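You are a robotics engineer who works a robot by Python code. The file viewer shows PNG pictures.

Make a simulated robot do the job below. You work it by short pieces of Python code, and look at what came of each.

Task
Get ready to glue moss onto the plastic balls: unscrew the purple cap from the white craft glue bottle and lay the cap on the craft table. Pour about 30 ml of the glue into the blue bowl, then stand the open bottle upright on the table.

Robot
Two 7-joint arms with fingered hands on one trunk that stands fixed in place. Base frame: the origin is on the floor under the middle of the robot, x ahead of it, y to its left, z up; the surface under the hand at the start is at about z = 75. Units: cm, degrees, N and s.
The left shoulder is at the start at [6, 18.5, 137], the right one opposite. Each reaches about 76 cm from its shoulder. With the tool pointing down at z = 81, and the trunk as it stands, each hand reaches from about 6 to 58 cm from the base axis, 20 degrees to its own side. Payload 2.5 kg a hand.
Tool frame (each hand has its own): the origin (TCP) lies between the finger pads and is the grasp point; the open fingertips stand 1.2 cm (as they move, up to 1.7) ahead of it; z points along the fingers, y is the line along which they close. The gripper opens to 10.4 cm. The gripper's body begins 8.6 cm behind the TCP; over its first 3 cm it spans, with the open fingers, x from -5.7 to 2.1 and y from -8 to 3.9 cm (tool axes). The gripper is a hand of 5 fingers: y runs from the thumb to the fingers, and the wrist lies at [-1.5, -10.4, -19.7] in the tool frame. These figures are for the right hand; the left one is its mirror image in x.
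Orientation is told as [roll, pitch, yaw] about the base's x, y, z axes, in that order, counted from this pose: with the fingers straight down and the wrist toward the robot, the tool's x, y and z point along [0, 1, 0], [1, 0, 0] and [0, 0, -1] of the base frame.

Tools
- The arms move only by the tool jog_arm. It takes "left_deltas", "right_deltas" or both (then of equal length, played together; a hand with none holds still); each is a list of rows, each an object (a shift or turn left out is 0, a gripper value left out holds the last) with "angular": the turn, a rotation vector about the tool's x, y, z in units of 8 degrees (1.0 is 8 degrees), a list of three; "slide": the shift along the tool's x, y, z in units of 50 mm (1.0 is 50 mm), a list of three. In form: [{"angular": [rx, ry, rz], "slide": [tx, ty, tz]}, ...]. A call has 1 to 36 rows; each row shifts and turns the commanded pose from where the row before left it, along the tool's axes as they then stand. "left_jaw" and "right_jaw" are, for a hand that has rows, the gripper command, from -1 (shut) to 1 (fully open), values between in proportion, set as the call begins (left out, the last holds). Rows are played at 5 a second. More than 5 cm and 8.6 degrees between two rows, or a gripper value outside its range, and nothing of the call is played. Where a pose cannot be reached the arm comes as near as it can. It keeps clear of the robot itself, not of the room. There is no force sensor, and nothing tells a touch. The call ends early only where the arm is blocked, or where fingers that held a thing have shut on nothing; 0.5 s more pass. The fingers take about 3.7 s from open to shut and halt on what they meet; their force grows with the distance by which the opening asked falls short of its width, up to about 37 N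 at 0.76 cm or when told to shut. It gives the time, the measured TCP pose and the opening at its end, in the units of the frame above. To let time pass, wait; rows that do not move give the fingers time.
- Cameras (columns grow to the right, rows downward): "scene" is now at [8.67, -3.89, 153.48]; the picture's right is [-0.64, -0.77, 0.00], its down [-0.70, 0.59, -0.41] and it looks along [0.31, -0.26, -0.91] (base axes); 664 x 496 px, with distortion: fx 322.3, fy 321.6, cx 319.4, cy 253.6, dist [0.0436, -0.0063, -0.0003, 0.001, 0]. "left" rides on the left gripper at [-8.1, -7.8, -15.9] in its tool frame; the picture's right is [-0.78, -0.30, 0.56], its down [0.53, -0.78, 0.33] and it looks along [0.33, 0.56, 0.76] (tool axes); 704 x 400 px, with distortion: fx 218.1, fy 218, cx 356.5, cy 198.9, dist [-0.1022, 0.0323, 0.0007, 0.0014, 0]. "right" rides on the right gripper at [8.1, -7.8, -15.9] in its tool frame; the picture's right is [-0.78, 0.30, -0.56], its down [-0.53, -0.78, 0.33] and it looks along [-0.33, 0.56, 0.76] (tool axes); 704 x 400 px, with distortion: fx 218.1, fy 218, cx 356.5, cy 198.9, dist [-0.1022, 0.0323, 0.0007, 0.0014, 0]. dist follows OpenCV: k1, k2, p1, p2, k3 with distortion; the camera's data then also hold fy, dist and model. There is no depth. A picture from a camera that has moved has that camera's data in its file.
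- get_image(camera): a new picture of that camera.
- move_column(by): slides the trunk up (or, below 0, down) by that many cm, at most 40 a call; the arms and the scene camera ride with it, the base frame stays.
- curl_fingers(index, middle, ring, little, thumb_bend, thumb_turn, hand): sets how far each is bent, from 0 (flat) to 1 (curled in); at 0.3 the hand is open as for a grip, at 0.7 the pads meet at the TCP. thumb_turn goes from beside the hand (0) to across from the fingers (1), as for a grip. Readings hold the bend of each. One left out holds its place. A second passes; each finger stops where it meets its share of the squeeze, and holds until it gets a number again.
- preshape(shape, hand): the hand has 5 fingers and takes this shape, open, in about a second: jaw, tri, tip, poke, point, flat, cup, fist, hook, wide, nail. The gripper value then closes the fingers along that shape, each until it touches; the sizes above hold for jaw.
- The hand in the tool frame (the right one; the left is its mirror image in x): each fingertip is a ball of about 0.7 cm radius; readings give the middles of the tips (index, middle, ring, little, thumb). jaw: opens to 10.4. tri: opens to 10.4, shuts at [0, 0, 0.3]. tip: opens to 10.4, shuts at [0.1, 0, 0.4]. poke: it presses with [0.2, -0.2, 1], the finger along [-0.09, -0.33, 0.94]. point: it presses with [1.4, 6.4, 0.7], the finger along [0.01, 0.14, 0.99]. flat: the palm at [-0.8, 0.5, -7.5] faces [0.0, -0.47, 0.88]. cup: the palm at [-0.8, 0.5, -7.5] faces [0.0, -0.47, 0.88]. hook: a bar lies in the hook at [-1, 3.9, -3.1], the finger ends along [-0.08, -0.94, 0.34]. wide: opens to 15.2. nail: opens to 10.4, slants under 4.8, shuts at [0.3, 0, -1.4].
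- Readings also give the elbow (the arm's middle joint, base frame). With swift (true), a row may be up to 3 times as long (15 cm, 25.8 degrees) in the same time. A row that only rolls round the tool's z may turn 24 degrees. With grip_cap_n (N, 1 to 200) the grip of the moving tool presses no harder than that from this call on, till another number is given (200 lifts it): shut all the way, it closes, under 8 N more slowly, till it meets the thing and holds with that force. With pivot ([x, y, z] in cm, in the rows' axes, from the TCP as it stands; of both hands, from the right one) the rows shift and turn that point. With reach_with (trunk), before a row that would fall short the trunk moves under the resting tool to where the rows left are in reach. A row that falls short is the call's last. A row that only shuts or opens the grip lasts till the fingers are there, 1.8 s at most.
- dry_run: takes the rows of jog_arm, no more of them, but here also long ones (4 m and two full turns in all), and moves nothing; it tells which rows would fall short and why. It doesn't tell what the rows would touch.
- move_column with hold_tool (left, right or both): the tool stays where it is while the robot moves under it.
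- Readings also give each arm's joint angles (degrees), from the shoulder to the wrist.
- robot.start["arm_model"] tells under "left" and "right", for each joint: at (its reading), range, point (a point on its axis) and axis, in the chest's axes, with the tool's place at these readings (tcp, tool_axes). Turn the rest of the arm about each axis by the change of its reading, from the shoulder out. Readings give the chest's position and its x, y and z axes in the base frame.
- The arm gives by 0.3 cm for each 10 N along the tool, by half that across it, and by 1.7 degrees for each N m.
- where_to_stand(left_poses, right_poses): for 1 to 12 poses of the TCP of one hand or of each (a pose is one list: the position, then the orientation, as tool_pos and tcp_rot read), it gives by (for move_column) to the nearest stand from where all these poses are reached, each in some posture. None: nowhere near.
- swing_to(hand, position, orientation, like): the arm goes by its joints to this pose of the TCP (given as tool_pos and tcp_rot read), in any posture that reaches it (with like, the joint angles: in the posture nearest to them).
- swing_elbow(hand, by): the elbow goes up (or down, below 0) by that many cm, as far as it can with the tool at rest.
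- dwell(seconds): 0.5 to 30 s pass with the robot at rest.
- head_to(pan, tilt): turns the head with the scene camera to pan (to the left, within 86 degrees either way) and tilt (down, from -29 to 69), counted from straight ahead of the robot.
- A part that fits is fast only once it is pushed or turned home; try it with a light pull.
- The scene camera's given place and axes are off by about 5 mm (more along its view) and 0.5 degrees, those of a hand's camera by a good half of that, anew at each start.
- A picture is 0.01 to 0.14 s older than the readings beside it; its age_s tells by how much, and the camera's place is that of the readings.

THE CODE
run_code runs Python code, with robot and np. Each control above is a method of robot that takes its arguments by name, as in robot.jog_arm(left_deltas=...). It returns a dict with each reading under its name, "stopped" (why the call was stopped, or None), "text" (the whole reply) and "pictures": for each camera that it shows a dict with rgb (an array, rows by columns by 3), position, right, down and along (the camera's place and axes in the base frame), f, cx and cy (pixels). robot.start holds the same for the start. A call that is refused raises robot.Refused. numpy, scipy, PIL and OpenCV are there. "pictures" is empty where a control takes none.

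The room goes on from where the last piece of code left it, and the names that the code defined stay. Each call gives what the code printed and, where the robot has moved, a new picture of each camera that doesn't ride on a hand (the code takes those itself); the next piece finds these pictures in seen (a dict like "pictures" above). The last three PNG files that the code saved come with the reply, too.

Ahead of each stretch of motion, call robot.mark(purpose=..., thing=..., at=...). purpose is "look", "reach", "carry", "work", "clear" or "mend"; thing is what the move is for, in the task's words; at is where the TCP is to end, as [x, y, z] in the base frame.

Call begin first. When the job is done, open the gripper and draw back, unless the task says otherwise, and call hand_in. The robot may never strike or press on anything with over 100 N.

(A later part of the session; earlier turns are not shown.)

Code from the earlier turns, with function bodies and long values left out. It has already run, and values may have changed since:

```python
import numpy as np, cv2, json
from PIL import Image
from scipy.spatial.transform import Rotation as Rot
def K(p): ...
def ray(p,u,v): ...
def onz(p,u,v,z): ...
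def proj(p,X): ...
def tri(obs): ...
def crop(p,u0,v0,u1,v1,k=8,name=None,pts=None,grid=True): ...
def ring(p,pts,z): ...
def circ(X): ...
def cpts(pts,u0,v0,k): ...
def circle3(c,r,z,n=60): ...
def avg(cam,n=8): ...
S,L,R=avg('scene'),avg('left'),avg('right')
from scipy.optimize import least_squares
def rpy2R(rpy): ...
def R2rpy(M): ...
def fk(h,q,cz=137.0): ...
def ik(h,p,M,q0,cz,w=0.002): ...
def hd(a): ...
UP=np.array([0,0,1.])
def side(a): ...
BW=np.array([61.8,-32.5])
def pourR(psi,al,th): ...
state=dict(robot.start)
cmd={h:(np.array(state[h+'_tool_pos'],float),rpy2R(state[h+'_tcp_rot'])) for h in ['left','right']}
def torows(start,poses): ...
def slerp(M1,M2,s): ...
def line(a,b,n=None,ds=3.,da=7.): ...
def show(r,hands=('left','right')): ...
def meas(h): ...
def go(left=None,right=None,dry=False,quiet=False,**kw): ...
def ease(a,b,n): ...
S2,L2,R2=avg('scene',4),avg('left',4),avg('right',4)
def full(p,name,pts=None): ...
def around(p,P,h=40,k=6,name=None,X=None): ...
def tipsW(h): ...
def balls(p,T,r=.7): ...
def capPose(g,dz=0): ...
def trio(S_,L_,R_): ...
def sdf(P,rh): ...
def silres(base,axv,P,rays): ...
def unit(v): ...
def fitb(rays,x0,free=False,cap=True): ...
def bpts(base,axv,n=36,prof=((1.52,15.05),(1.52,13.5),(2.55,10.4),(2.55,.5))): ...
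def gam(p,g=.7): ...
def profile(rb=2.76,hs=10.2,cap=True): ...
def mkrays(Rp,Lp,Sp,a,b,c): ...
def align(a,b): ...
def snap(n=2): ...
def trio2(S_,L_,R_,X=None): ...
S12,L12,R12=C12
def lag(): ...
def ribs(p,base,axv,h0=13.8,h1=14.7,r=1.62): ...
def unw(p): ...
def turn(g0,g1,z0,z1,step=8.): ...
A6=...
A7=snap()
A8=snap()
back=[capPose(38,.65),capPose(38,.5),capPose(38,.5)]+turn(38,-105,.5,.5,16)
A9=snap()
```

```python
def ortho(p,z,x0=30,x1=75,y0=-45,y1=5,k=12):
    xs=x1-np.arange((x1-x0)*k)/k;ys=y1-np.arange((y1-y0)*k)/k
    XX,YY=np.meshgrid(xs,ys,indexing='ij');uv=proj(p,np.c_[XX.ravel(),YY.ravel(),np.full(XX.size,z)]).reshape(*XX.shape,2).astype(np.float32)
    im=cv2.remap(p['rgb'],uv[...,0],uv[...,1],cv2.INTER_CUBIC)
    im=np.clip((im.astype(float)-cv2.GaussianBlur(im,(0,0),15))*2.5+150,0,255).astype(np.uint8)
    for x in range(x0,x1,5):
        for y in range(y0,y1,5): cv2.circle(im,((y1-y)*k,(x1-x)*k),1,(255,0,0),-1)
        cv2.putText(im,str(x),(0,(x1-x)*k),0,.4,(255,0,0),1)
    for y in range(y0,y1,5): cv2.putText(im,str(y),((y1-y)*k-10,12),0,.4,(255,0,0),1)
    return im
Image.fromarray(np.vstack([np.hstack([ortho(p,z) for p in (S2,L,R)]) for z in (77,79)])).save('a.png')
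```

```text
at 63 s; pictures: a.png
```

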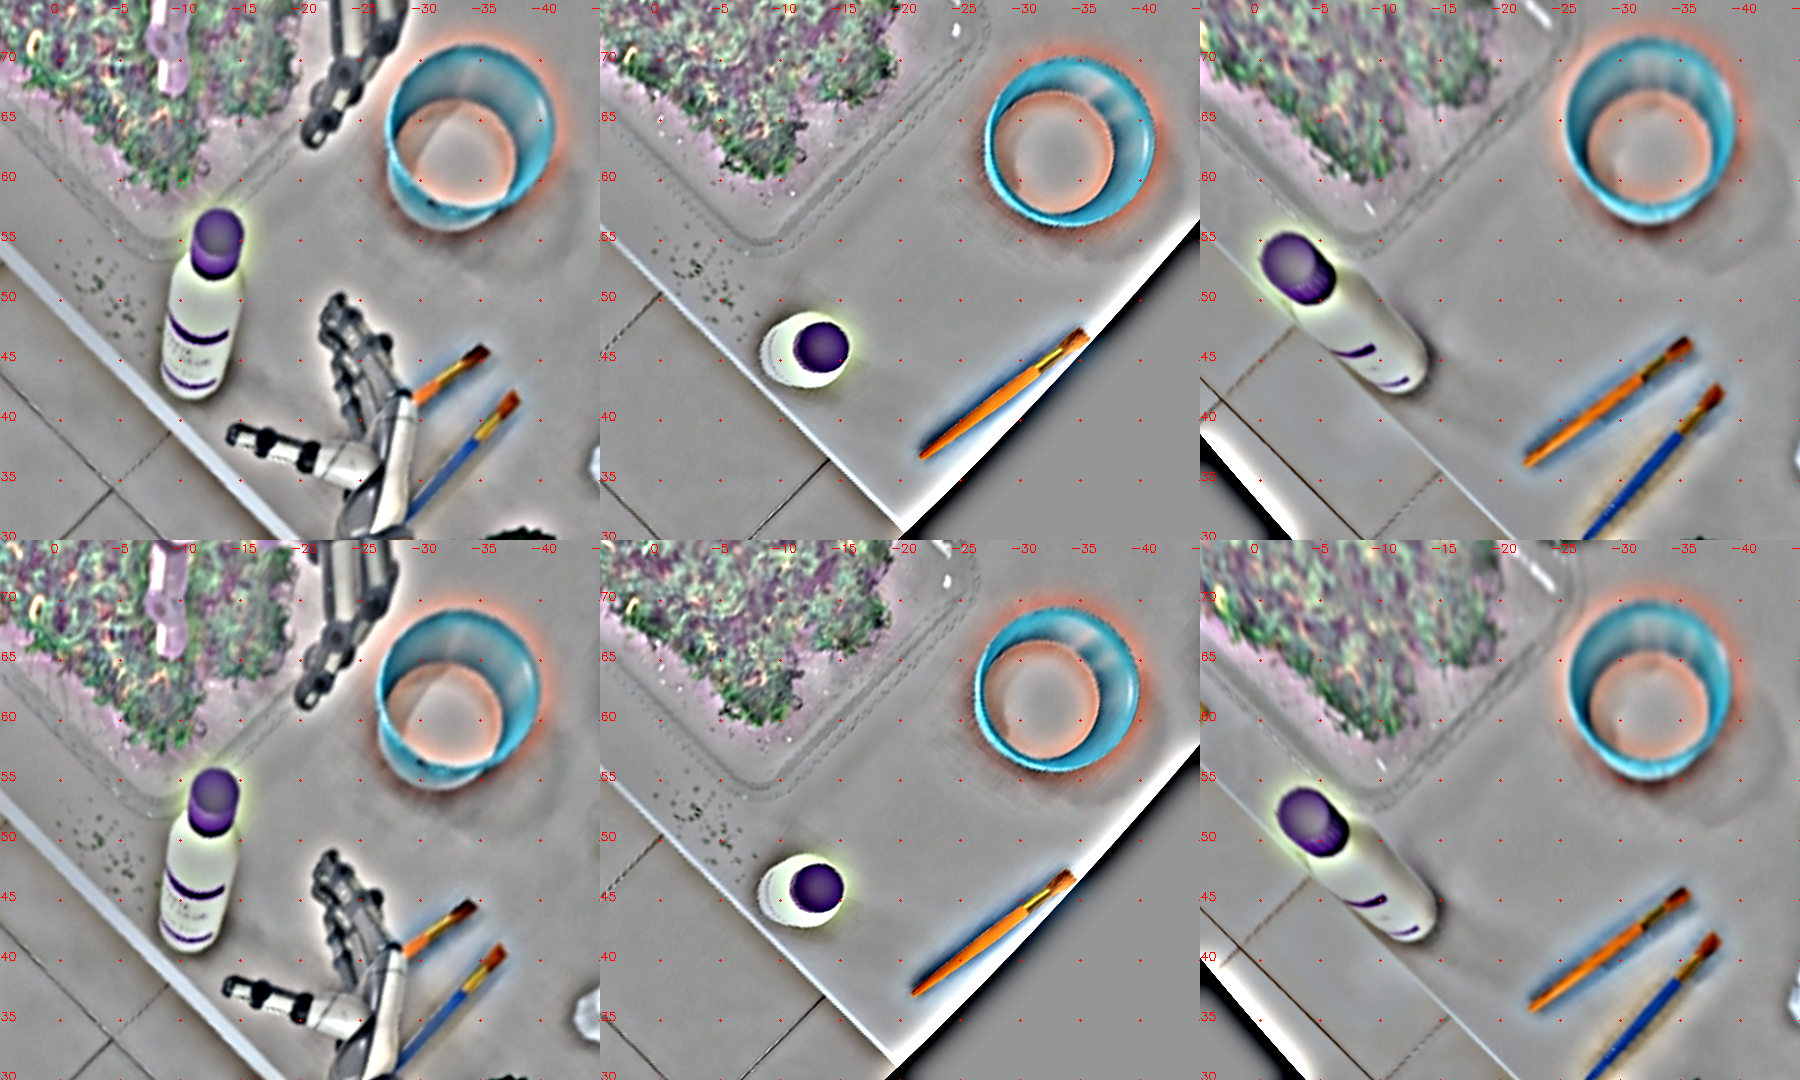

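```python
p,M=meas('right')
aT=M.T@unit([0.103,0.07,0.99]);baseT=M.T@(np.array([44.9,-12.36,89.32])-p)-14.25*aT
print(aT,baseT)
Q=align(aT,np.array([1.,0,0]))   # tool -> bottle-aligned frame
def bottlePose(base,heading):
    M=side(heading)@Q;return (np.array(base,float)-M@baseT,M)
def pourPose(psi,al,th,lip):
    Rt=Rot.from_rotvec(np.cross(UP,hd(psi))*np.radians(th)).as_matrix();M=Rt@side(psi-al)@Q
    return (np.array(lip)-Rt@(14.8*UP+1.4*hd(psi))-M@baseT,M)
HS=[((1,1.4,-.1),.85),((-1.1,-.7,-1.7),.85),((-2.5,-.6,-1.8),.85),((-1.1,1.3,-1.0),.95),((-2.6,1.3,-1.2),.95),((-4.5,3,-1.1),.85),((.5,-.7,-.6),.9),((.5,-2.7,-2.2),1.1),((0,-4,-5.3),1.3),((0,-2.7,-8),2),((.8,3.8,-3.6),1.1),((-3,3.8,-3.8),1.1),((.5,2.5,-8),1.8),((-4,2,-8),1.8),((-.5,-2,-11.5),2.6),((-3,-2,-11.5),2.6),((-1.5,-7,-15.2),4),((-1.5,-10.4,-19.7),5),((9,-8.8,-17.2),3),((5,-9.5,-18),1.5)]+[(tuple(baseT+h*aT),r) for h,r in [(1.5,3.1),(4,2.8),(7,2.8),(9.5,2.8),(12,1.9),(14,1.6)]]
HC=np.array([c for c,r in HS]);HR=np.array([r for c,r in HS])
OB={'lilac':((63.4,-50.9,83.5),5),'goblet':((37,-47.3,83),4.8),'moss':((25,-36,80),4.8)}
def spheres(pose,q=None):
    C=pose[0]+HC@pose[1].T;Rr=HR
    if q is not None:
        J=fk('right',q,121)[2];C=np.vstack([C]+[J[5]+(J[3]-J[5])*s for s in (.25,.5,.75,1)]);Rr=np.r_[HR,4,4.5,5,6]
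    return C,Rr
def clear(C,Rr):
    o={k:round(float((np.linalg.norm(C-c,axis=1)-Rr-r).min()),1) for k,(c,r) in OB.items()}
    o['rim']=round(float((np.hypot(np.linalg.norm(C[:,:2]-BW,axis=1)-6.6,C[:,2]-80.3)-Rr-.2).min()),1);o['table']=round(float((C[:,2]-Rr-75).min()),1);return o
def vis(cam,C,Rr):
    Xs=circle3(BW,5.1,77.3,36);n=0
    for x in Xs:
        d=unit(x-cam);t=(C-cam)@d;n+=not np.any((np.linalg.norm(C-cam-t[:,None]*d,axis=1)<Rr)&(t>0))
    return n
q0=np.array(state['right_joint angles'])
for psi,al in [(45,20),(45,45),(30,30),(55,10),(55,30),(55,50),(20,10)]:
    print(psi,al);q=q0.copy()
    for th,lz,bk in [(0,100,12),(35,95,5),(60,88.7,1.5),(80,86.6,1.5),(100,85,1.5)]:
        P=pourPose(psi,al,th,np.r_[BW,lz]-bk*hd(psi));q,e=ik('right',*P,q,121);C,Rr=spheres(P,q)
        print('  ',th,q.round(),round(e,2),clear(C,Rr),'vis',vis(np.array([8.7,-3.9,137.5]),C,Rr),vis(np.array([50,-12,108.]),C,Rr),'cam',(P[0]+P[1]@[8.1,-7.8,-15.9]).round())
```

```text
[0.98 0.13 0.14] [-7.28 -0.86 -5.73]
45 20
   0 [  49.   52. -106.   56.  114.   67.   78.] 0.0 {'lilac': 5.3, 'goblet': -0.1, 'moss': 3.0, 'rim': 6.0, 'table': 7.6} vis 36 36 cam [ 38. -39.  98.]
   35 [  59.   56. -113.   67.  127.   48.   38.] 0.0 {'lilac': 4.0, 'goblet': 3.2, 'moss': 6.4, 'rim': 5.2, 'table': 6.8} vis 36 36 cam [ 43. -34.  99.]
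   60 [  67.   50. -123.   67.  152.   41.    4.] 0.0 {'lilac': 3.9, 'goblet': 5.9, 'moss': 8.9, 'rim': 1.9, 'table': 5.2} vis 29 36 cam [ 47. -30.  96.]
   80 [ 17.  35. -19.  72. 162.  36. -97.] 1.34 {'lilac': 3.7, 'goblet': 7.3, 'moss': 8.4, 'rim': 1.6, 'table': 7.0} vis 27 36 cam [ 49. -27.  96.]
   100 [  22.   19.    0.   73.  162.   50. -142.] 0.0 {'lilac': 3.9, 'goblet': 8.5, 'moss': 10.1, 'rim': 2.5, 'table': 7.6} vis 18 31 cam [ 52. -25.  95.]
45 45
   0 [ 46.  45. -94.  60. 136.  77.  52.] 0.0 {'lilac': 4.6, 'goblet': 5.2, 'moss': 5.6, 'rim': 6.0, 'table': 7.6} vis 36 36 cam [ 40. -33.  98.]
   35 [  49.   44. -101.   58.  140.   70.   20.] 0.0 {'lilac': 3.5, 'goblet': 6.2, 'moss': 6.1, 'rim': 5.2, 'table': 6.8} vis 24 36 cam [ 45. -29.  95.]
   60 [  51.   39. -106.   52.  146.   65.   -3.] 0.0 {'lilac': 3.0, 'goblet': 7.2, 'moss': 6.8, 'rim': 1.6, 'table': 5.2} vis 26 36 cam [ 48. -26.  91.]
   80 [  56.   43. -110.   61.  153.   64.  -27.] 0.0 {'lilac': 3.2, 'goblet': 7.3, 'moss': 7.9, 'rim': 1.8, 'table': 7.0} vis 27 36 cam [ 48. -25.  90.]
   100 [  61.   45. -111.   67.  162.   65.  -53.] 0.0 {'lilac': 3.9, 'goblet': 8.5, 'moss': 10.6, 'rim': 2.9, 'table': 7.8} vis 25 36 cam [ 49. -24.  89.]
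30 30
   0 [ 44.  47. -95.  69. 136.  84.  48.] 0.0 {'lilac': 7.6, 'goblet': 5.7, 'moss': 5.0, 'rim': 6.0, 'table': 7.6} vis 36 36 cam [ 38. -30.  98.]
   35 [  51.   48. -101.   73.  150.   73.   12.] 0.0 {'lilac': 6.5, 'goblet': 7.2, 'moss': 7.6, 'rim': 5.2, 'table': 6.8} vis 22 36 cam [ 44. -27.  98.]
   60 [  53.   44. -100.   68.  162.   67.  -16.] 0.0 {'lilac': 6.2, 'goblet': 7.3, 'moss': 10.0, 'rim': 1.8, 'table': 5.2} vis 11 36 cam [ 49. -24.  94.]
   80 [ 39.  44. -69.  73. 162.  67. -56.] 0.0 {'lilac': 6.7, 'goblet': 6.4, 'moss': 11.2, 'rim': 1.8, 'table': 7.1} vis 14 31 cam [ 51. -23.  94.]
   100 [ 34.  37. -50.  72. 162.  72. -91.] 0.0 {'lilac': 7.0, 'goblet': 7.7, 'moss': 12.0, 'rim': 2.7, 'table': 7.8} vis 1 21 cam [ 53. -22.  93.]
55 10
   0 [  45.   36. -121.   10.   97.   69.  124.] 0.12 {'lilac': 4.2, 'goblet': -5.1, 'moss': 7.1, 'rim': 6.0, 'table': 7.6} vis 36 36 cam [ 39. -46.  98.]
   35 [  50.   34. -134.    4.   84.   53.  117.] 2.26 {'lilac': 3.0, 'goblet': 0.5, 'moss': 10.0, 'rim': 4.9, 'table': 6.8} vis 36 36 cam [ 44. -39. 100.]
   60 [  54.   31. -145.    4.   72.   36.  116.] 3.37 {'lilac': 2.5, 'goblet': 3.8, 'moss': 11.8, 'rim': 1.7, 'table': 5.2} vis 36 36 cam [ 48. -34.  98.]
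   80 [  62.   29. -145.    4.   28.   27.  142.] 5.0 {'lilac': 2.3, 'goblet': 8.3, 'moss': 15.5, 'rim': 1.6, 'table': 6.8} vis 36 36 cam [ 50. -31.  98.]
   100 [  67.   25. -145.    4.  -18.   28.  170.] 5.8 {'lilac': 2.2, 'goblet': 9.9, 'moss': 19.3, 'rim': 2.1, 'table': 7.4} vis 36 36 cam [ 52. -28.  97.]
55 30
   0 [  49.   48. -106.   46.  112.   64.   84.] 0.0 {'lilac': 3.4, 'goblet': -1.6, 'moss': 4.8, 'rim': 6.0, 'table': 7.6} vis 36 36 cam [ 39. -41.  98.]
   35 [  56.   51. -112.   55.  119.   49.   46.] 0.0 {'lilac': 2.1, 'goblet': 0.9, 'moss': 6.5, 'rim': 5.2, 'table': 6.8} vis 36 36 cam [ 43. -35.  98.]
   60 [  60.   47. -118.   56.  133.   42.   15.] 0.0 {'lilac': 1.8, 'goblet': 3.0, 'moss': 7.7, 'rim': 1.8, 'table': 5.2} vis 28 36 cam [ 46. -30.  94.]
   80 [  70.   49. -127.   64.  154.   41.  -17.] 0.0 {'lilac': 1.3, 'goblet': 5.9, 'moss': 10.2, 'rim': 1.8, 'table': 7.1} vis 22 36 cam [ 48. -29.  94.]
   100 [  24.   39.  -28.   69.  162.   35. -114.] 0.18 {'lilac': 1.8, 'goblet': 9.5, 'moss': 10.0, 'rim': 2.7, 'table': 7.8} vis 21 36 cam [ 49. -26.  93.]
55 50
   0 [ 47.  44. -96.  52. 131.  70.  59.] 0.0 {'lilac': 2.8, 'goblet': 3.7, 'moss': 6.0, 'rim': 6.0, 'table': 7.6} vis 36 36 cam [ 41. -36.  98.]
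   35 [  49.   41. -103.   47.  132.   65.   30.] 0.0 {'lilac': 1.7, 'goblet': 3.8, 'moss': 5.7, 'rim': 5.2, 'table': 6.6} vis 30 36 cam [ 45. -31.  95.]
   60 [  49.   35. -107.   39.  133.   59.   10.] 0.0 {'lilac': 1.2, 'goblet': 4.2, 'moss': 5.7, 'rim': 1.6, 'table': 5.1} vis 26 36 cam [ 47. -28.  90.]
   80 [  54.   42. -111.   50.  138.   58.  -15.] 0.0 {'lilac': 1.3, 'goblet': 4.4, 'moss': 6.3, 'rim': 1.8, 'table': 7.0} vis 29 36 cam [ 47. -27.  89.]
   100 [  60.   45. -115.   59.  146.   57.  -41.] 0.0 {'lilac': 2.5, 'goblet': 6.3, 'moss': 8.4, 'rim': 2.9, 'table': 7.8} vis 30 36 cam [ 48. -26.  88.]
20 10
   0 [ 45.  51. -99.  75. 130.  82.  52.] 0.0 {'lilac': 9.9, 'goblet': 5.9, 'moss': 3.0, 'rim': 6.0, 'table': 7.6} vis 36 36 cam [ 36. -31.  98.]
   35 [  56.   55. -104.   84.  154.   65.   14.] 0.0 {'lilac': 8.8, 'goblet': 7.6, 'moss': 8.2, 'rim': 4.9, 'table': 6.8} vis 30 36 cam [ 43. -28. 100.]
   60 [ 21.  39. -37.  79. 162.  54. -54.] 0.01 {'lilac': 8.7, 'goblet': 7.7, 'moss': 9.5, 'rim': 1.7, 'table': 5.2} vis 17 36 cam [ 49. -26.  98.]
   80 [ 20.  23. -13.  78. 162.  66. -96.] 0.0 {'lilac': 8.7, 'goblet': 6.9, 'moss': 10.1, 'rim': 1.6, 'table': 6.8} vis 16 33 cam [ 53. -24.  98.]
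   100 [  32.   20.  -17.   69.  162.   81. -111.] 0.0 {'lilac': 8.8, 'goblet': 8.2, 'moss': 11.6, 'rim': 2.1, 'table': 7.4} vis 14 24 cam [ 57. -23.  97.]
at 63 s; pictures: none, as the robot has not moved
```

```python
PSI,AL=42,47
stage=pourPose(PSI,AL,0,np.r_[BW,99.5]-10*hd(PSI))
def bez(P,s):
    P=[np.array(x,float) for x in P]
    while len(P)>1: P=[a+(b-a)*s for a,b in zip(P[:-1],P[1:])]
    return P[0]
def sm(s): return .3*s+.7*(3*s*s-2*s**3)
r0=cmd['right'];b0=r0[0]+r0[1]@baseT;b1=stage[0]+stage[1]@baseT
pr=[r0]*3;N=20
for i in range(1,N+1):
    s=sm(i/N);M=slerp(r0[1],stage[1],s);pr.append((bez([b0,b0+[0,-2,7],(b0+b1)/2*[1,1,0]+[2,0,b1[2]],b1],s)-M@baseT,M))
CAP=np.array([47.6,-10.6])
pl=[capPose(35,z) for z in (1.8,3,4.5,6,7.3,8.3,9)]
over=(np.r_[CAP,96],rpy2R([0,0,-5]))
pl+=ease(pl[-1],over,8)
pl+=ease(over,(np.r_[CAP,82],over[1]),8)
q=q0.copy()
for a,b in zip(pl,pr):
    q,e=ik('right',*b,q,121);C,Rr=spheres(b,q)
    LC=a[0]+(np.array([[0,0,0],[0,-4,-5],[0,4,-4],[3,2,-5],[-9,-8.8,-17.2],[1.5,-10.4,-19.7]])@a[1].T);LR=np.array([2.5,1.5,1.5,2,3,5])
    print(q.round(),round(e,2),clear(C,Rr),'LR',(np.linalg.norm(C[:,None]-LC,axis=2)-Rr[:,None]-LR).min().round(1))
go(left=pl,right=pr,dry=True)
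go(left=pl+[(np.r_[CAP,76.3],over[1])],dry=True)
def lipAt(th): return np.r_[BW,np.interp(th,[0,35,60,70,80,90,100,120],[99.5,94.5,88.7,87.5,86.5,85.4,84.5,84])]-np.interp(th,[0,35,50],[10,3,1.5])*hd(PSI)
def PP(th): return pourPose(PSI,AL,th,lipAt(th))
go(right=pr[3:]+[PP(t) for t in range(8,121,8)],dry=True)
```

```text
[  39.   30. -114.   67.  106.   74.   58.] 0.0 {'lilac': 32.2, 'goblet': 18.1, 'moss': 6.4, 'rim': 14.7, 'table': -1.7} LR -1.7
[  39.   30. -114.   67.  106.   74.   58.] 0.0 {'lilac': 32.2, 'goblet': 18.1, 'moss': 6.4, 'rim': 14.7, 'table': -1.7} LR -0.5
[  39.   30. -114.   67.  106.   74.   58.] 0.0 {'lilac': 32.2, 'goblet': 18.1, 'moss': 6.4, 'rim': 14.7, 'table': -1.7} LR 1.0
[  39.   31. -113.   68.  107.   75.   57.] 0.0 {'lilac': 32.1, 'goblet': 18.2, 'moss': 6.5, 'rim': 14.5, 'table': -1.3} LR 2.1
[  39.   32. -112.   71.  108.   76.   55.] 0.0 {'lilac': 31.9, 'goblet': 18.2, 'moss': 6.8, 'rim': 14.2, 'table': -0.7} LR 2.8
[  40.   33. -111.   73.  109.   77.   52.] 0.0 {'lilac': 31.6, 'goblet': 18.2, 'moss': 7.0, 'rim': 13.8, 'table': 0.0} LR 3.2
[  40.   34. -110.   76.  111.   78.   50.] 0.0 {'lilac': 31.2, 'goblet': 18.3, 'moss': 7.3, 'rim': 13.3, 'table': 0.9} LR 3.2
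[  40.   35. -109.   78.  113.   79.   48.] 0.0 {'lilac': 30.6, 'goblet': 18.3, 'moss': 7.6, 'rim': 12.7, 'table': 1.8} LR 2.6
[  40.   36. -108.   80.  115.   81.   45.] 0.0 {'lilac': 29.4, 'goblet': 18.3, 'moss': 7.8, 'rim': 11.9, 'table': 2.7} LR 2.3
[  40.   37. -106.   81.  117.   82.   44.] 0.0 {'lilac': 28.0, 'goblet': 18.2, 'moss': 8.1, 'rim': 11.0, 'table': 3.5} LR 2.6
[  41.   38. -105.   82.  119.   83.   42.] 0.0 {'lilac': 26.4, 'goblet': 18.1, 'moss': 8.2, 'rim': 9.7, 'table': 4.4} LR 3.7
[  41.   39. -103.   82.  121.   84.   42.] 0.0 {'lilac': 24.5, 'goblet': 17.8, 'moss': 8.3, 'rim': 8.3, 'table': 5.1} LR 5.4
[  42.   40. -101.   82.  124.   85.   41.] 0.0 {'lilac': 22.6, 'goblet': 16.9, 'moss': 8.2, 'rim': 7.1, 'table': 5.8} LR 6.7
[  42.   41. -100.   81.  126.   85.   41.] 0.0 {'lilac': 20.5, 'goblet': 15.5, 'moss': 8.1, 'rim': 6.4, 'table': 6.3} LR 8.2
[ 43.  42. -98.  79. 128.  85.  41.] 0.0 {'lilac': 18.3, 'goblet': 14.1, 'moss': 8.0, 'rim': 5.4, 'table': 6.6} LR 9.7
[ 43.  42. -97.  77. 130.  85.  42.] 0.0 {'lilac': 16.0, 'goblet': 12.9, 'moss': 7.8, 'rim': 4.4, 'table': 6.9} LR 8.9
[ 44.  42. -95.  74. 132.  85.  42.] 0.0 {'lilac': 13.7, 'goblet': 11.7, 'moss': 7.7, 'rim': 3.8, 'table': 7.1} LR 7.3
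[ 44.  42. -94.  71. 134.  84.  43.] 0.0 {'lilac': 11.5, 'goblet': 10.6, 'moss': 7.6, 'rim': 3.5, 'table': 7.2} LR 5.8
[ 44.  41. -93.  67. 135.  83.  44.] 0.0 {'lilac': 9.5, 'goblet': 9.5, 'moss': 7.6, 'rim': 3.4, 'table': 7.2} LR 4.6
[ 45.  41. -92.  63. 136.  82.  45.] 0.0 {'lilac': 7.8, 'goblet': 8.7, 'moss': 7.6, 'rim': 3.6, 'table': 7.2} LR 4.0
[ 45.  40. -91.  60. 137.  81.  46.] 0.0 {'lilac': 6.5, 'goblet': 8.1, 'moss': 7.7, 'rim': 3.8, 'table': 7.2} LR 3.9
[ 45.  40. -91.  57. 138.  80.  47.] 0.0 {'lilac': 5.5, 'goblet': 7.6, 'moss': 7.7, 'rim': 4.1, 'table': 7.1} LR 4.2
[ 45.  39. -91.  55. 139.  80.  47.] 0.0 {'lilac': 4.8, 'goblet': 7.3, 'moss': 7.8, 'rim': 4.3, 'table': 7.1} LR 4.7
every row is in reach
left fingertips at the last pose, as now bent (base frame): [[49.4, -11.6, 81.4], [49.7, -9.9, 81.4], [47.5, -8.0, 88.4], [47.4, -6.8, 88.9], [45.5, -10.4, 81.5]]
right fingertips at the last pose, as now bent (base frame): [[57.6, -41.4, 94.1], [56.6, -39.6, 91.6], [56.6, -39.8, 90.1], [57.2, -43.9, 88.8], [57.4, -39.4, 93.2]]
every row is in reach
left fingertips at the last pose, as now bent (base frame): [[49.4, -11.7, 75.7], [49.7, -9.9, 75.7], [47.5, -8.1, 82.7], [47.4, -6.8, 83.2], [45.5, -10.4, 75.8]]
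every row is in reach
right fingertips at the last pose, as now bent (base frame): [[59.4, -39.8, 86.2], [56.3, -39.8, 87.1], [55.5, -40.8, 87.9], [57.8, -43.3, 90.6], [57.4, -39.4, 85.7]]
at 63 s; pictures: scene
```

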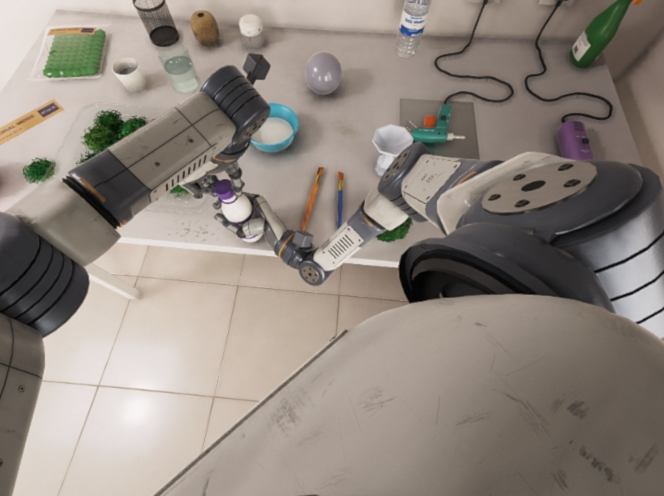

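```python
pl=[capPose(35,z) for z in (1.8,3,4.5,6,7.3,8.3,9)]
over=(np.r_[CAP,96.5],rpy2R([0,0,-8]));low=(np.r_[CAP,81],rpy2R([0,0,-20]))
pl+=ease(pl[-1],over,8)+ease(over,low,8)
if go(left=pl,right=pr,dry=True,quiet=True):
    robot.mark(purpose='carry',thing='purple cap',at=[*CAP.tolist(),76.3])
    go(left=pl,right=pr);lag()
    D0=snap(3)
    full(D0[1],'a.png');full(D0[2],'b.png')
```

```text
t 68.6 stopped None chest [0.05, 0.08, 121.06]
left [47.6, -10.68, 80.91] [-0.1, -0.5, -19.8] w 2.42 q [67.4, 1.9, -104.4, 72.5, 32.9, -53.9, 76.1] el [30.95, 17.6, 109.93] 
   tips [[-0.86, 1.72, 0.44], [0.73, 1.92, 0.38], [2.57, -0.46, -6.63], [3.7, -0.61, -7.14], [-0.11, -2.31, 0.21]] [0.62, 0.61, 1.0, 1.0, 0.59, 1.0] | cmd [ 47.6 -10.6  81. ] [  0.   0. -20.]
right [57.94, -40.28, 92.87] [98.2, -7.6, -95.5] w 0.69 q [44.9, 39.5, -89.8, 56.1, 138.3, 79.7, 46.3] el [21.82, -34.4, 105.27] 
   tips [[1.02, 1.39, -0.08], [-1.09, -0.73, -1.71], [-2.53, -0.64, -1.85], [-4.52, 2.99, -1.06], [0.51, -0.66, -0.58]] [0.7, 0.79, 0.79, 0.53, 0.58, 0.99] | cmd [ 57.95 -40.36  92.78] [ 98.3   -7.61 -95.55]
   left dp [ 0.   -0.08 -0.09] drot [-0.26 -0.44  0.2 ] [[-0.86, 1.72, 0.44], [0.73, 1.92, 0.38], [-0.11, -2.31, 0.21]] [0.62, 0.61, 1.0, 1.0, 0.59, 1.0]
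   right dp [-0.01  0.08  0.09] drot [0.02 0.09 0.04] [[1.02, 1.39, -0.08], [-1.09, -0.73, -1.71], [-2.53, -0.64, -1.85], [-4.52, 2.99, -1.06], [0.51, -0.66, -0.58]] [0.7, 0.79, 0.79, 0.53, 0.58, 0.99]
at 69 s; pictures: scene, a.png, b.png
```

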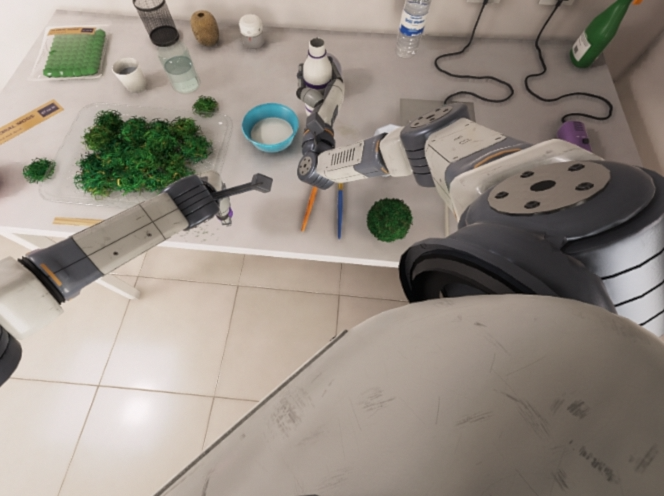

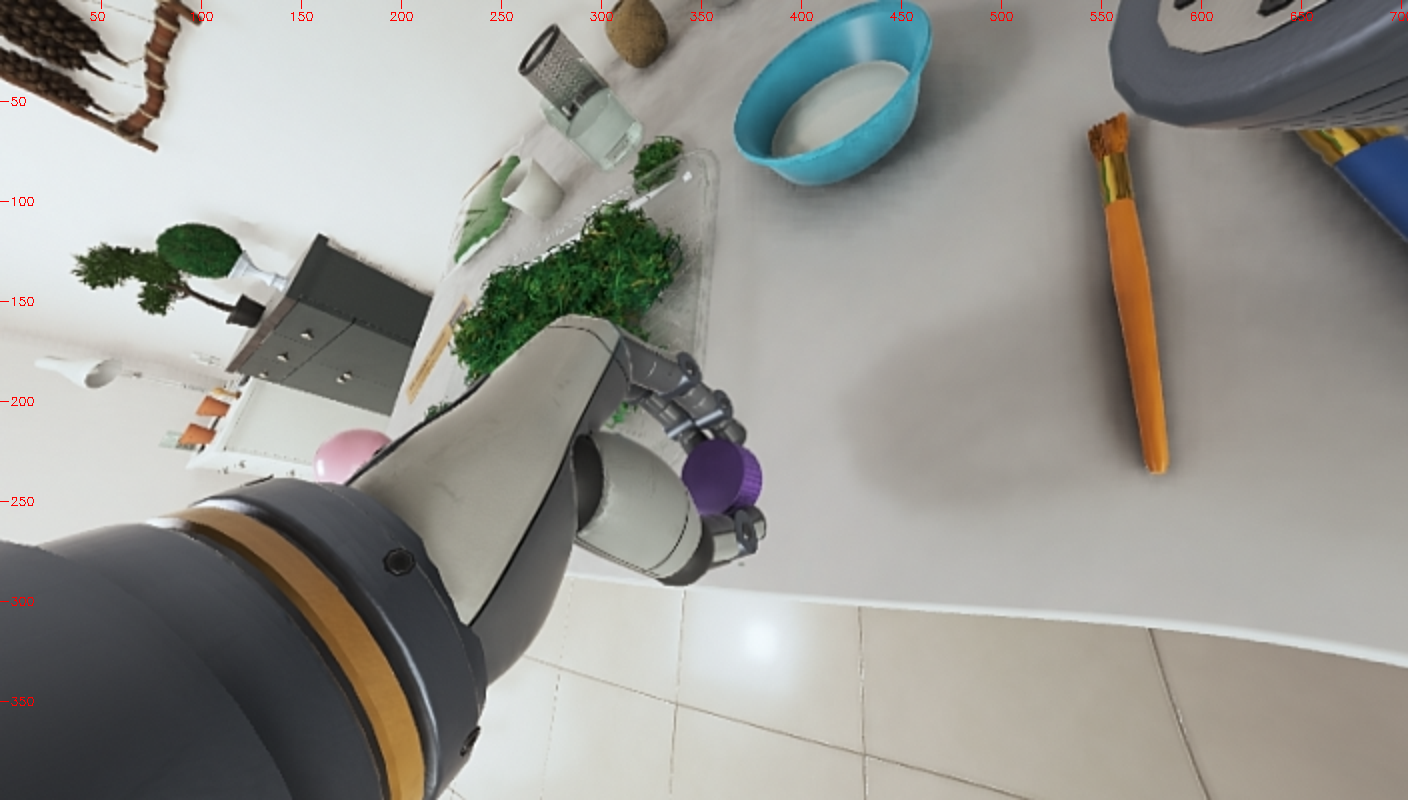

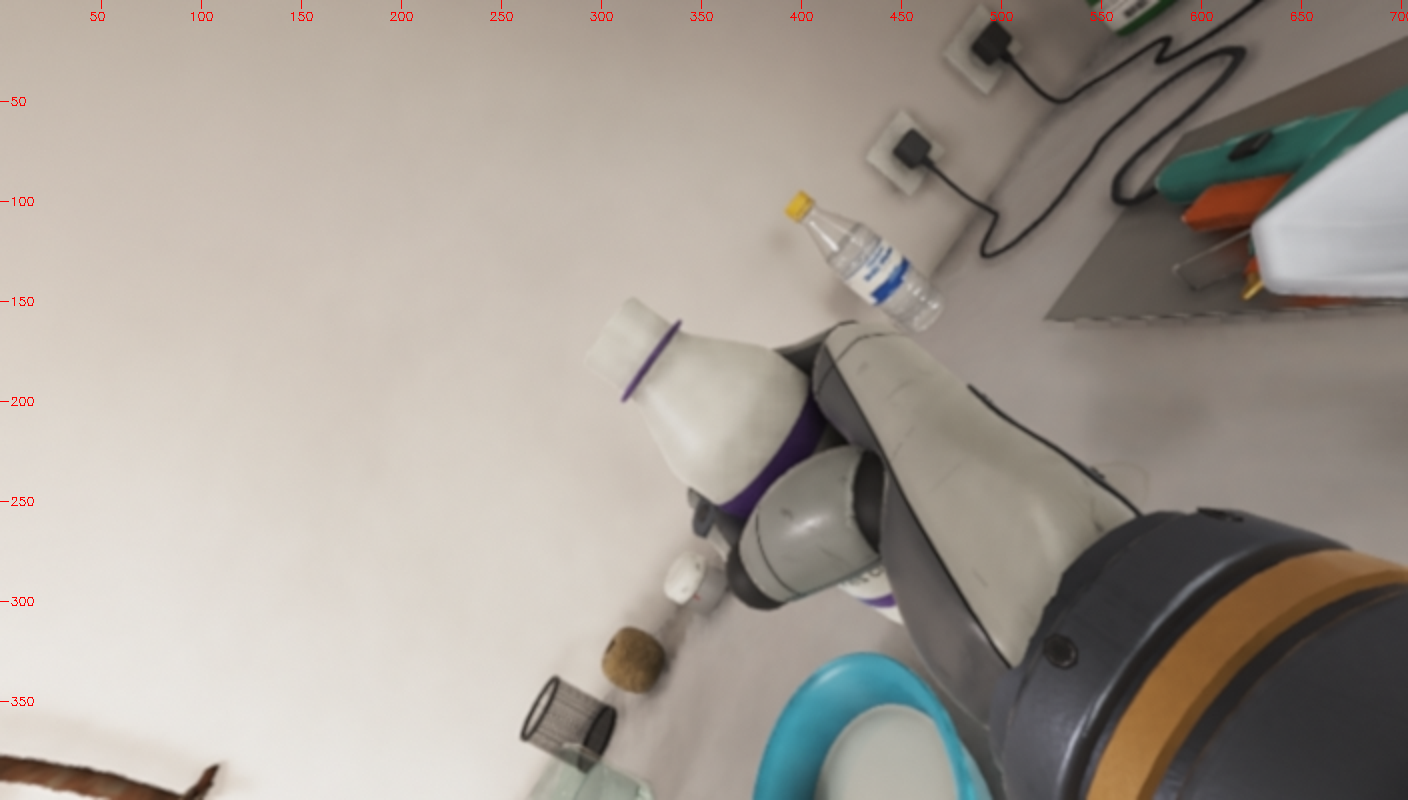

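```python
def camAt(h,pose,ref,refpose):
    D=pose[1]@refpose[1].T;c=dict(ref);c['position']=pose[0]+D@(ref['position']-refpose[0])
    for k in ['right','down','along']: c[k]=D@ref[k]
    return c
watch=(np.array([59.,-8.5,91.5]),rpy2R([0,0,-12]))
cw=camAt('left',watch,D0[1],meas('left'))
print(cw['position'],proj(cw,[[*BW,77.3],[61,-33.5,88],[55,-39,85]]),proj(cw,circle3(BW,6.7,80.3,8)))
put=(np.r_[CAP,76.33],low[1])
out=[(bez([put[0],put[0]+[0,0,13],watch[0]],sm(s)),slerp(put[1],watch[1],sm(s))) for s in np.arange(1,11)/10]
if go(left=ease(low,put,6)+out,dry=True):
    robot.mark(purpose='carry',thing='purple cap',at=put[0].tolist())
    go(left=ease(low,put,6),quiet=True);lag()
    robot.mark(purpose='clear',thing='purple cap',at=watch[0].tolist())
    go(left=[put],left_jaw=-0.1,quiet=True);lag()
    go(left=out)
    W0=snap(10)
    full(W0[1],'a.png');around(W0[0],np.r_[CAP,76],30,10,'b.png');around(W0[1],np.r_[BW,78],75,7,'c.png')
```

```text
[ 49.7  -14.67 107.43] [[538.3  122.8 ]
 [569.95  44.36]
 [778.     4.25]] [[494.33  88.35]
 [479.57 119.05]
 [497.5  147.2 ]
 [546.73 156.68]
 [606.11 133.37]
 [630.06  88.76]
 [591.62  62.82]
 [535.3   66.41]]
every row is in reach
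left fingertips at the last pose, as now bent (base frame): [[60.5, -9.7, 91.0], [61.1, -8.1, 91.0], [59.2, -5.9, 98.0], [59.2, -4.7, 98.5], [56.8, -8.1, 91.1]]
   left dp [-0.03  0.03 -0.15] drot [-0.23 -0.34  0.1 ] [[-0.76, 1.79, 0.43], [0.86, 1.84, 0.42], [0.0, -2.29, 0.27]] [0.62, 0.61, 1.0, 1.0, 0.59, 1.0]
   right dp [-0.02  0.07  0.06] drot [0.03 0.19 0.03] [[1.02, 1.39, -0.08], [-1.09, -0.73, -1.71], [-2.53, -0.64, -1.85], [-4.52, 2.99, -1.06], [0.51, -0.66, -0.58]] [0.7, 0.79, 0.79, 0.53, 0.58, 0.99]
   left dp [-0.05  0.02 -0.15] drot [-0.23 -0.34  0.2 ] [[-0.89, 3.01, 0.35], [0.87, 3.05, 0.41], [-0.03, -3.22, 0.3]] [0.52, 0.52, 0.96, 0.96, 0.52, 1.0]
   right dp [-0.02  0.06  0.05] drot [0.03 0.19 0.03] [[1.02, 1.39, -0.08], [-1.09, -0.73, -1.71], [-2.53, -0.64, -1.85], [-4.52, 2.99, -1.06], [0.51, -0.66, -0.58]] [0.7, 0.79, 0.79, 0.53, 0.58, 0.99]
t 74.5 stopped None chest [0.05, 0.06, 121.1]
left [59.03, -8.52, 91.45] [0.0, -0.3, -11.9] w 4.66 q [77.8, -4.0, -91.8, 48.8, 52.1, -55.4, 53.1] el [32.05, 14.62, 115.23] 
   tips [[-0.89, 3.01, 0.35], [0.87, 3.05, 0.41], [2.52, -0.61, -5.5], [3.62, -0.71, -6.18], [-0.03, -3.22, 0.3]] [0.52, 0.52, 0.95, 0.96, 0.53, 1.0] | cmd [59.  -8.5 91.5] [  0.   0. -12.]
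right [57.93, -40.31, 92.82] [98.1, -7.6, -95.5] w 0.69 q [44.8, 39.4, -89.8, 55.8, 138.2, 79.7, 46.5] el [21.82, -34.4, 105.27] 
   tips [[1.02, 1.39, -0.08], [-1.09, -0.73, -1.71], [-2.53, -0.64, -1.85], [-4.52, 2.99, -1.06], [0.51, -0.66, -0.58]] [0.7, 0.79, 0.79, 0.53, 0.58, 0.99] | cmd [ 57.95 -40.36  92.78] [ 98.3   -7.61 -95.55]
at 74 s; pictures: scene, a.png, b.png, c.png
```

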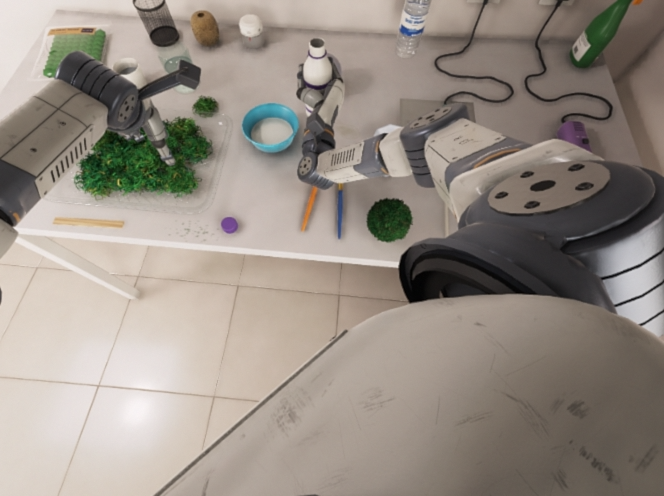

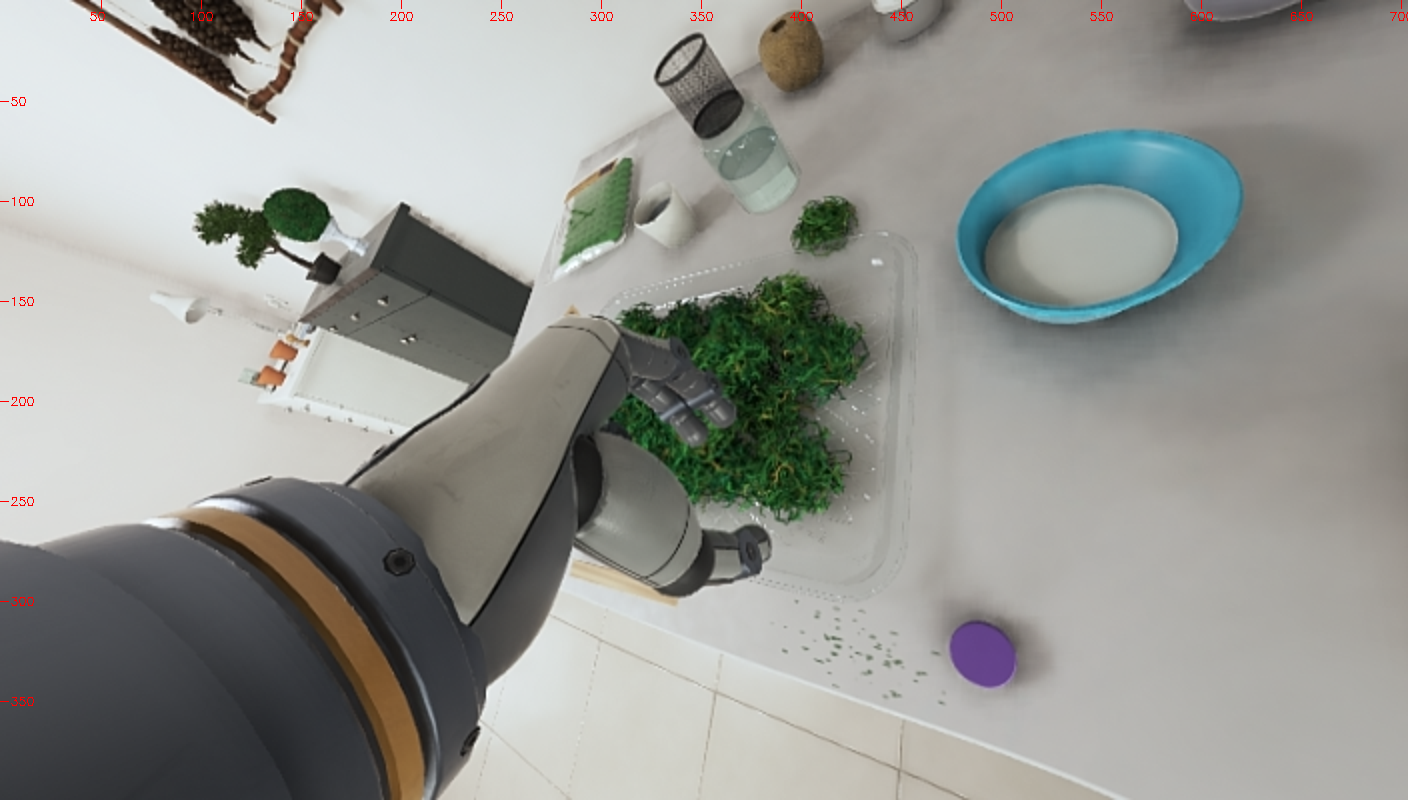

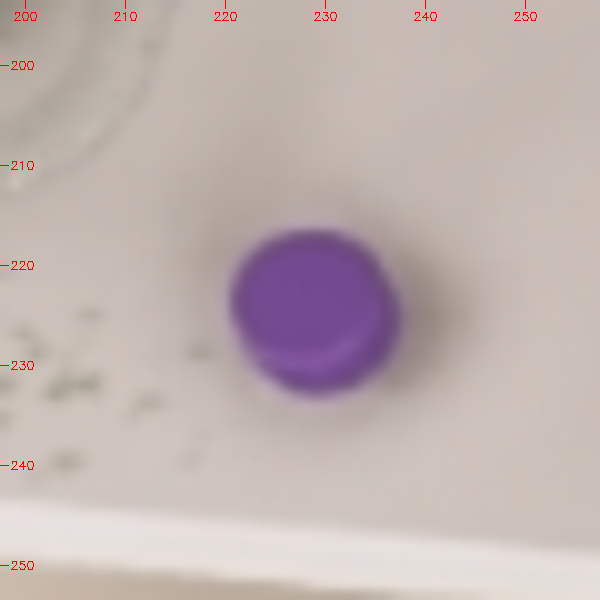

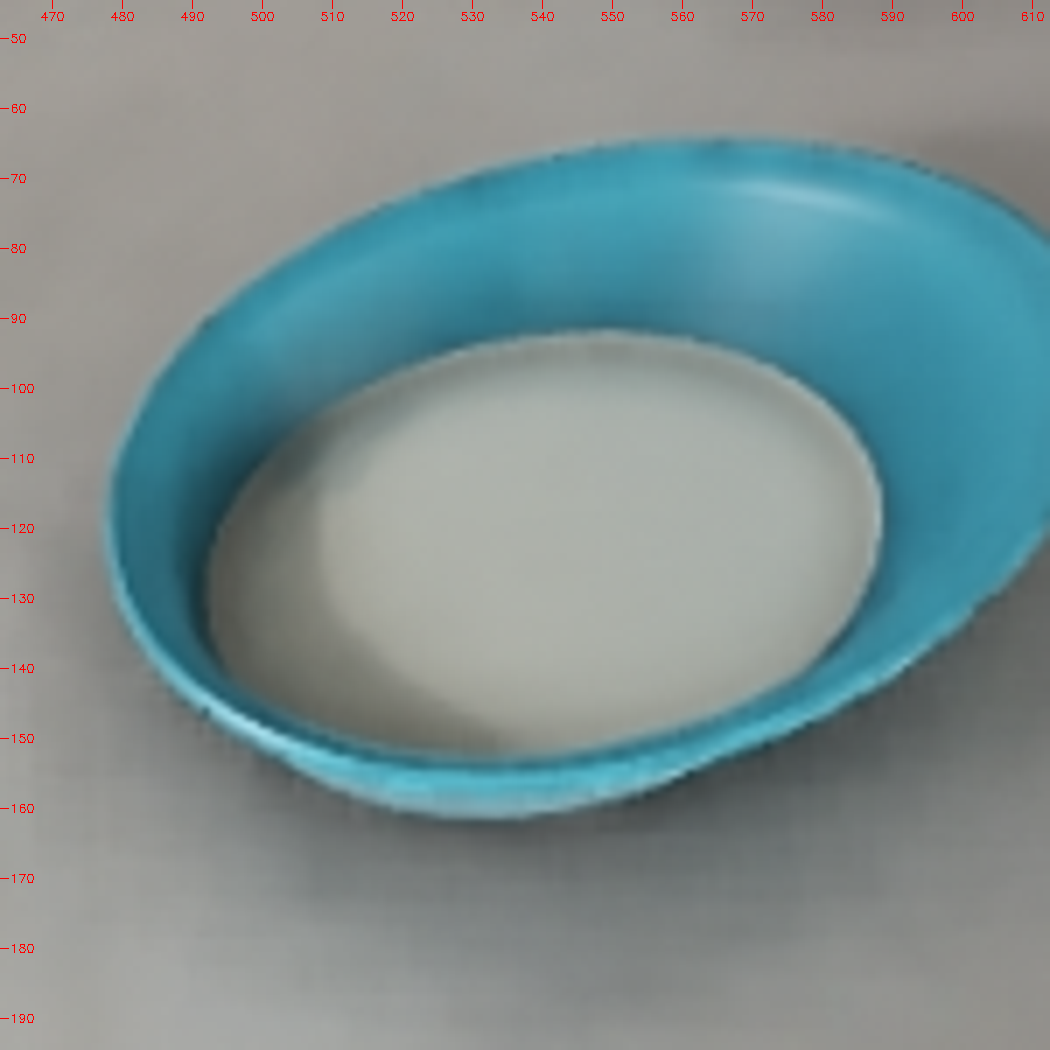

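```python
import time
from scipy.ndimage import map_coordinates
def onzv(p,uv,z):
    x=cv2.undistortPointsIter(np.asarray(uv,float)[:,None],K(p),np.array(p['dist']),None,None,(3,50,1e-9))[:,0]
    d=x[:,:1]*p['right']+x[:,1:]*p['down']+p['along'];return p['position']+d*((z-p['position'][2])/d[:,2:])
def chroma(p):
    f=p.get('f32',p['rgb']).astype(np.float32);return f[...,2]-f[...,0]
def edges(p,c,z,r0,angs,sign,w=1.0,ch=None,e=.4):
    if ch is None: ch=chroma(p)
    rr=np.arange(r0-w,r0+w,.02);a=np.radians(angs)
    Xs=np.stack([c[0]+np.cos(a)[:,None]*rr,c[1]+np.sin(a)[:,None]*rr,np.full((len(a),len(rr)),z)],-1)
    uv=proj(p,Xs.reshape(-1,3));v=sign*map_coordinates(ch,[uv[:,1],uv[:,0]],order=1).reshape(len(a),-1)
    out=np.full(len(a),np.nan);k=int(e/.02)
    for i,y in enumerate(v):
        g=y[10:]-y[:-10];j=np.argmax(g)+5
        lo=y[max(0,j-k):max(1,j-k+4)].mean();hi=y[min(len(y)-1,j+k-4):j+k].mean()
        if hi-lo<25: continue
        m=(lo+hi)/2;cr=np.where((y[:-1]<m)&(y[1:]>=m))[0]
        if len(cr):
            j=cr[np.argmin(abs(cr-j))];out[i]=rr[j]+.02*(m-y[j])/(y[j+1]-y[j])
    ok=~np.isnan(out)
    return np.c_[c[0]+np.cos(a)*out,c[1]+np.sin(a)*out,np.full(len(a),z)][ok]
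def fitbowl(p,c0=BW,zr=80.3,z0=77.3,r0=5.15,span=105,rspan=115):
    hdg=np.degrees(np.arctan2(*(c0-p['position'][:2])[::-1]));ch=chroma(p)
    E=edges(p,c0,zr,6.75,hdg+np.arange(-rspan,rspan+1,4),-1,ch=ch)
    r=least_squares(lambda x:np.linalg.norm(E[:,:2]-x[:2],axis=1)-x[2],[*c0,6.75],loss='cauchy',f_scale=.04);c=r.x[:2];Rr=r.x[2]
    F=edges(p,c,z0,r0,hdg+np.arange(-span,span+1,3),1,w=.85,ch=ch,e=.3);o=p['position']
    def f(x):
        Y=o+(F-o)*((x[1]-o[2])/(z0-o[2]));return np.linalg.norm(Y[:,:2]-c,axis=1)-x[0]
    s=least_squares(f,[r0,z0],loss='cauchy',f_scale=.04)
    return dict(c=c.round(2),R=round(Rr,3),r=round(s.x[0],3),z=round(s.x[1],3),n=(len(E),len(F)),sd=(np.median(abs(r.fun)).round(3),np.median(abs(s.fun)).round(3)))
for n,p in dict(S=S,L=L,R=R,S2=S2,W0s=W0[0],W0l=W0[1]).items(): print(n,p['position'],fitbowl(p))
print('D0l',D0[1]['position'],fitbowl(D0[1],span=70,rspan=100))
# outer wall profile from the side view
def prof_overlay(p,c,pr,name,h=60,k=8):
    X=np.vstack([circle3(c,r,z,120) for r,z in pr]);return around(p,np.r_[c,78],h,k,name,X)
pr_=[(6.75,80.3),(5.3,77.3),(4.3,75.2)]
Image.fromarray(np.hstack([prof_overlay(R2,BW,pr_,None,45,10),prof_overlay(D0[1],BW,pr_,None,50,9)])).save('a.png')
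```

```text
S [  8.67  -3.89 153.48] {'c': array([ 61.45, -32.71]), 'R': np.float64(6.587), 'r': np.float64(5.085), 'z': np.float64(77.463), 'n': (58, 71), 'sd': (np.float64(0.026), np.float64(0.037))}
L [ 44.16  -2.66 135.97] {'c': array([ 62.2 , -32.43]), 'R': np.float64(6.627), 'r': np.float64(5.132), 'z': np.float64(77.355), 'n': (58, 71), 'sd': (np.float64(0.01), np.float64(0.025))}
R [ 26.33 -31.4  123.27] {'c': array([ 61.99, -32.39]), 'R': np.float64(6.624), 'r': np.float64(5.186), 'z': np.float64(77.378), 'n': (58, 71), 'sd': (np.float64(0.031), np.float64(0.041))}
S2 [  8.67  -3.89 137.4 ] {'c': array([ 61.27, -32.56]), 'R': np.float64(6.595), 'r': np.float64(5.139), 'z': np.float64(77.383), 'n': (58, 71), 'sd': (np.float64(0.031), np.float64(0.042))}
W0s [  8.69  -3.92 137.53] {'c': array([ 61.28, -32.58]), 'R': np.float64(6.592), 'r': np.float64(5.128), 'z': np.float64(77.417), 'n': (58, 71), 'sd': (np.float64(0.036), np.float64(0.038))}
W0l [ 49.59 -14.87 107.24] {'c': array([ 61.97, -32.27]), 'R': np.float64(6.512), 'r': np.float64(5.02), 'z': np.float64(77.448), 'n': (58, 71), 'sd': (np.float64(0.009), np.float64(0.007))}
D0l [ 37.43 -15.46  96.79] {'c': array([ 61.63, -32.13]), 'R': np.float64(6.274), 'r': np.float64(4.863), 'z': np.float64(77.278), 'n': (46, 47), 'sd': (np.float64(0.041), np.float64(0.047))}
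at 74 s; pictures: a.png
```

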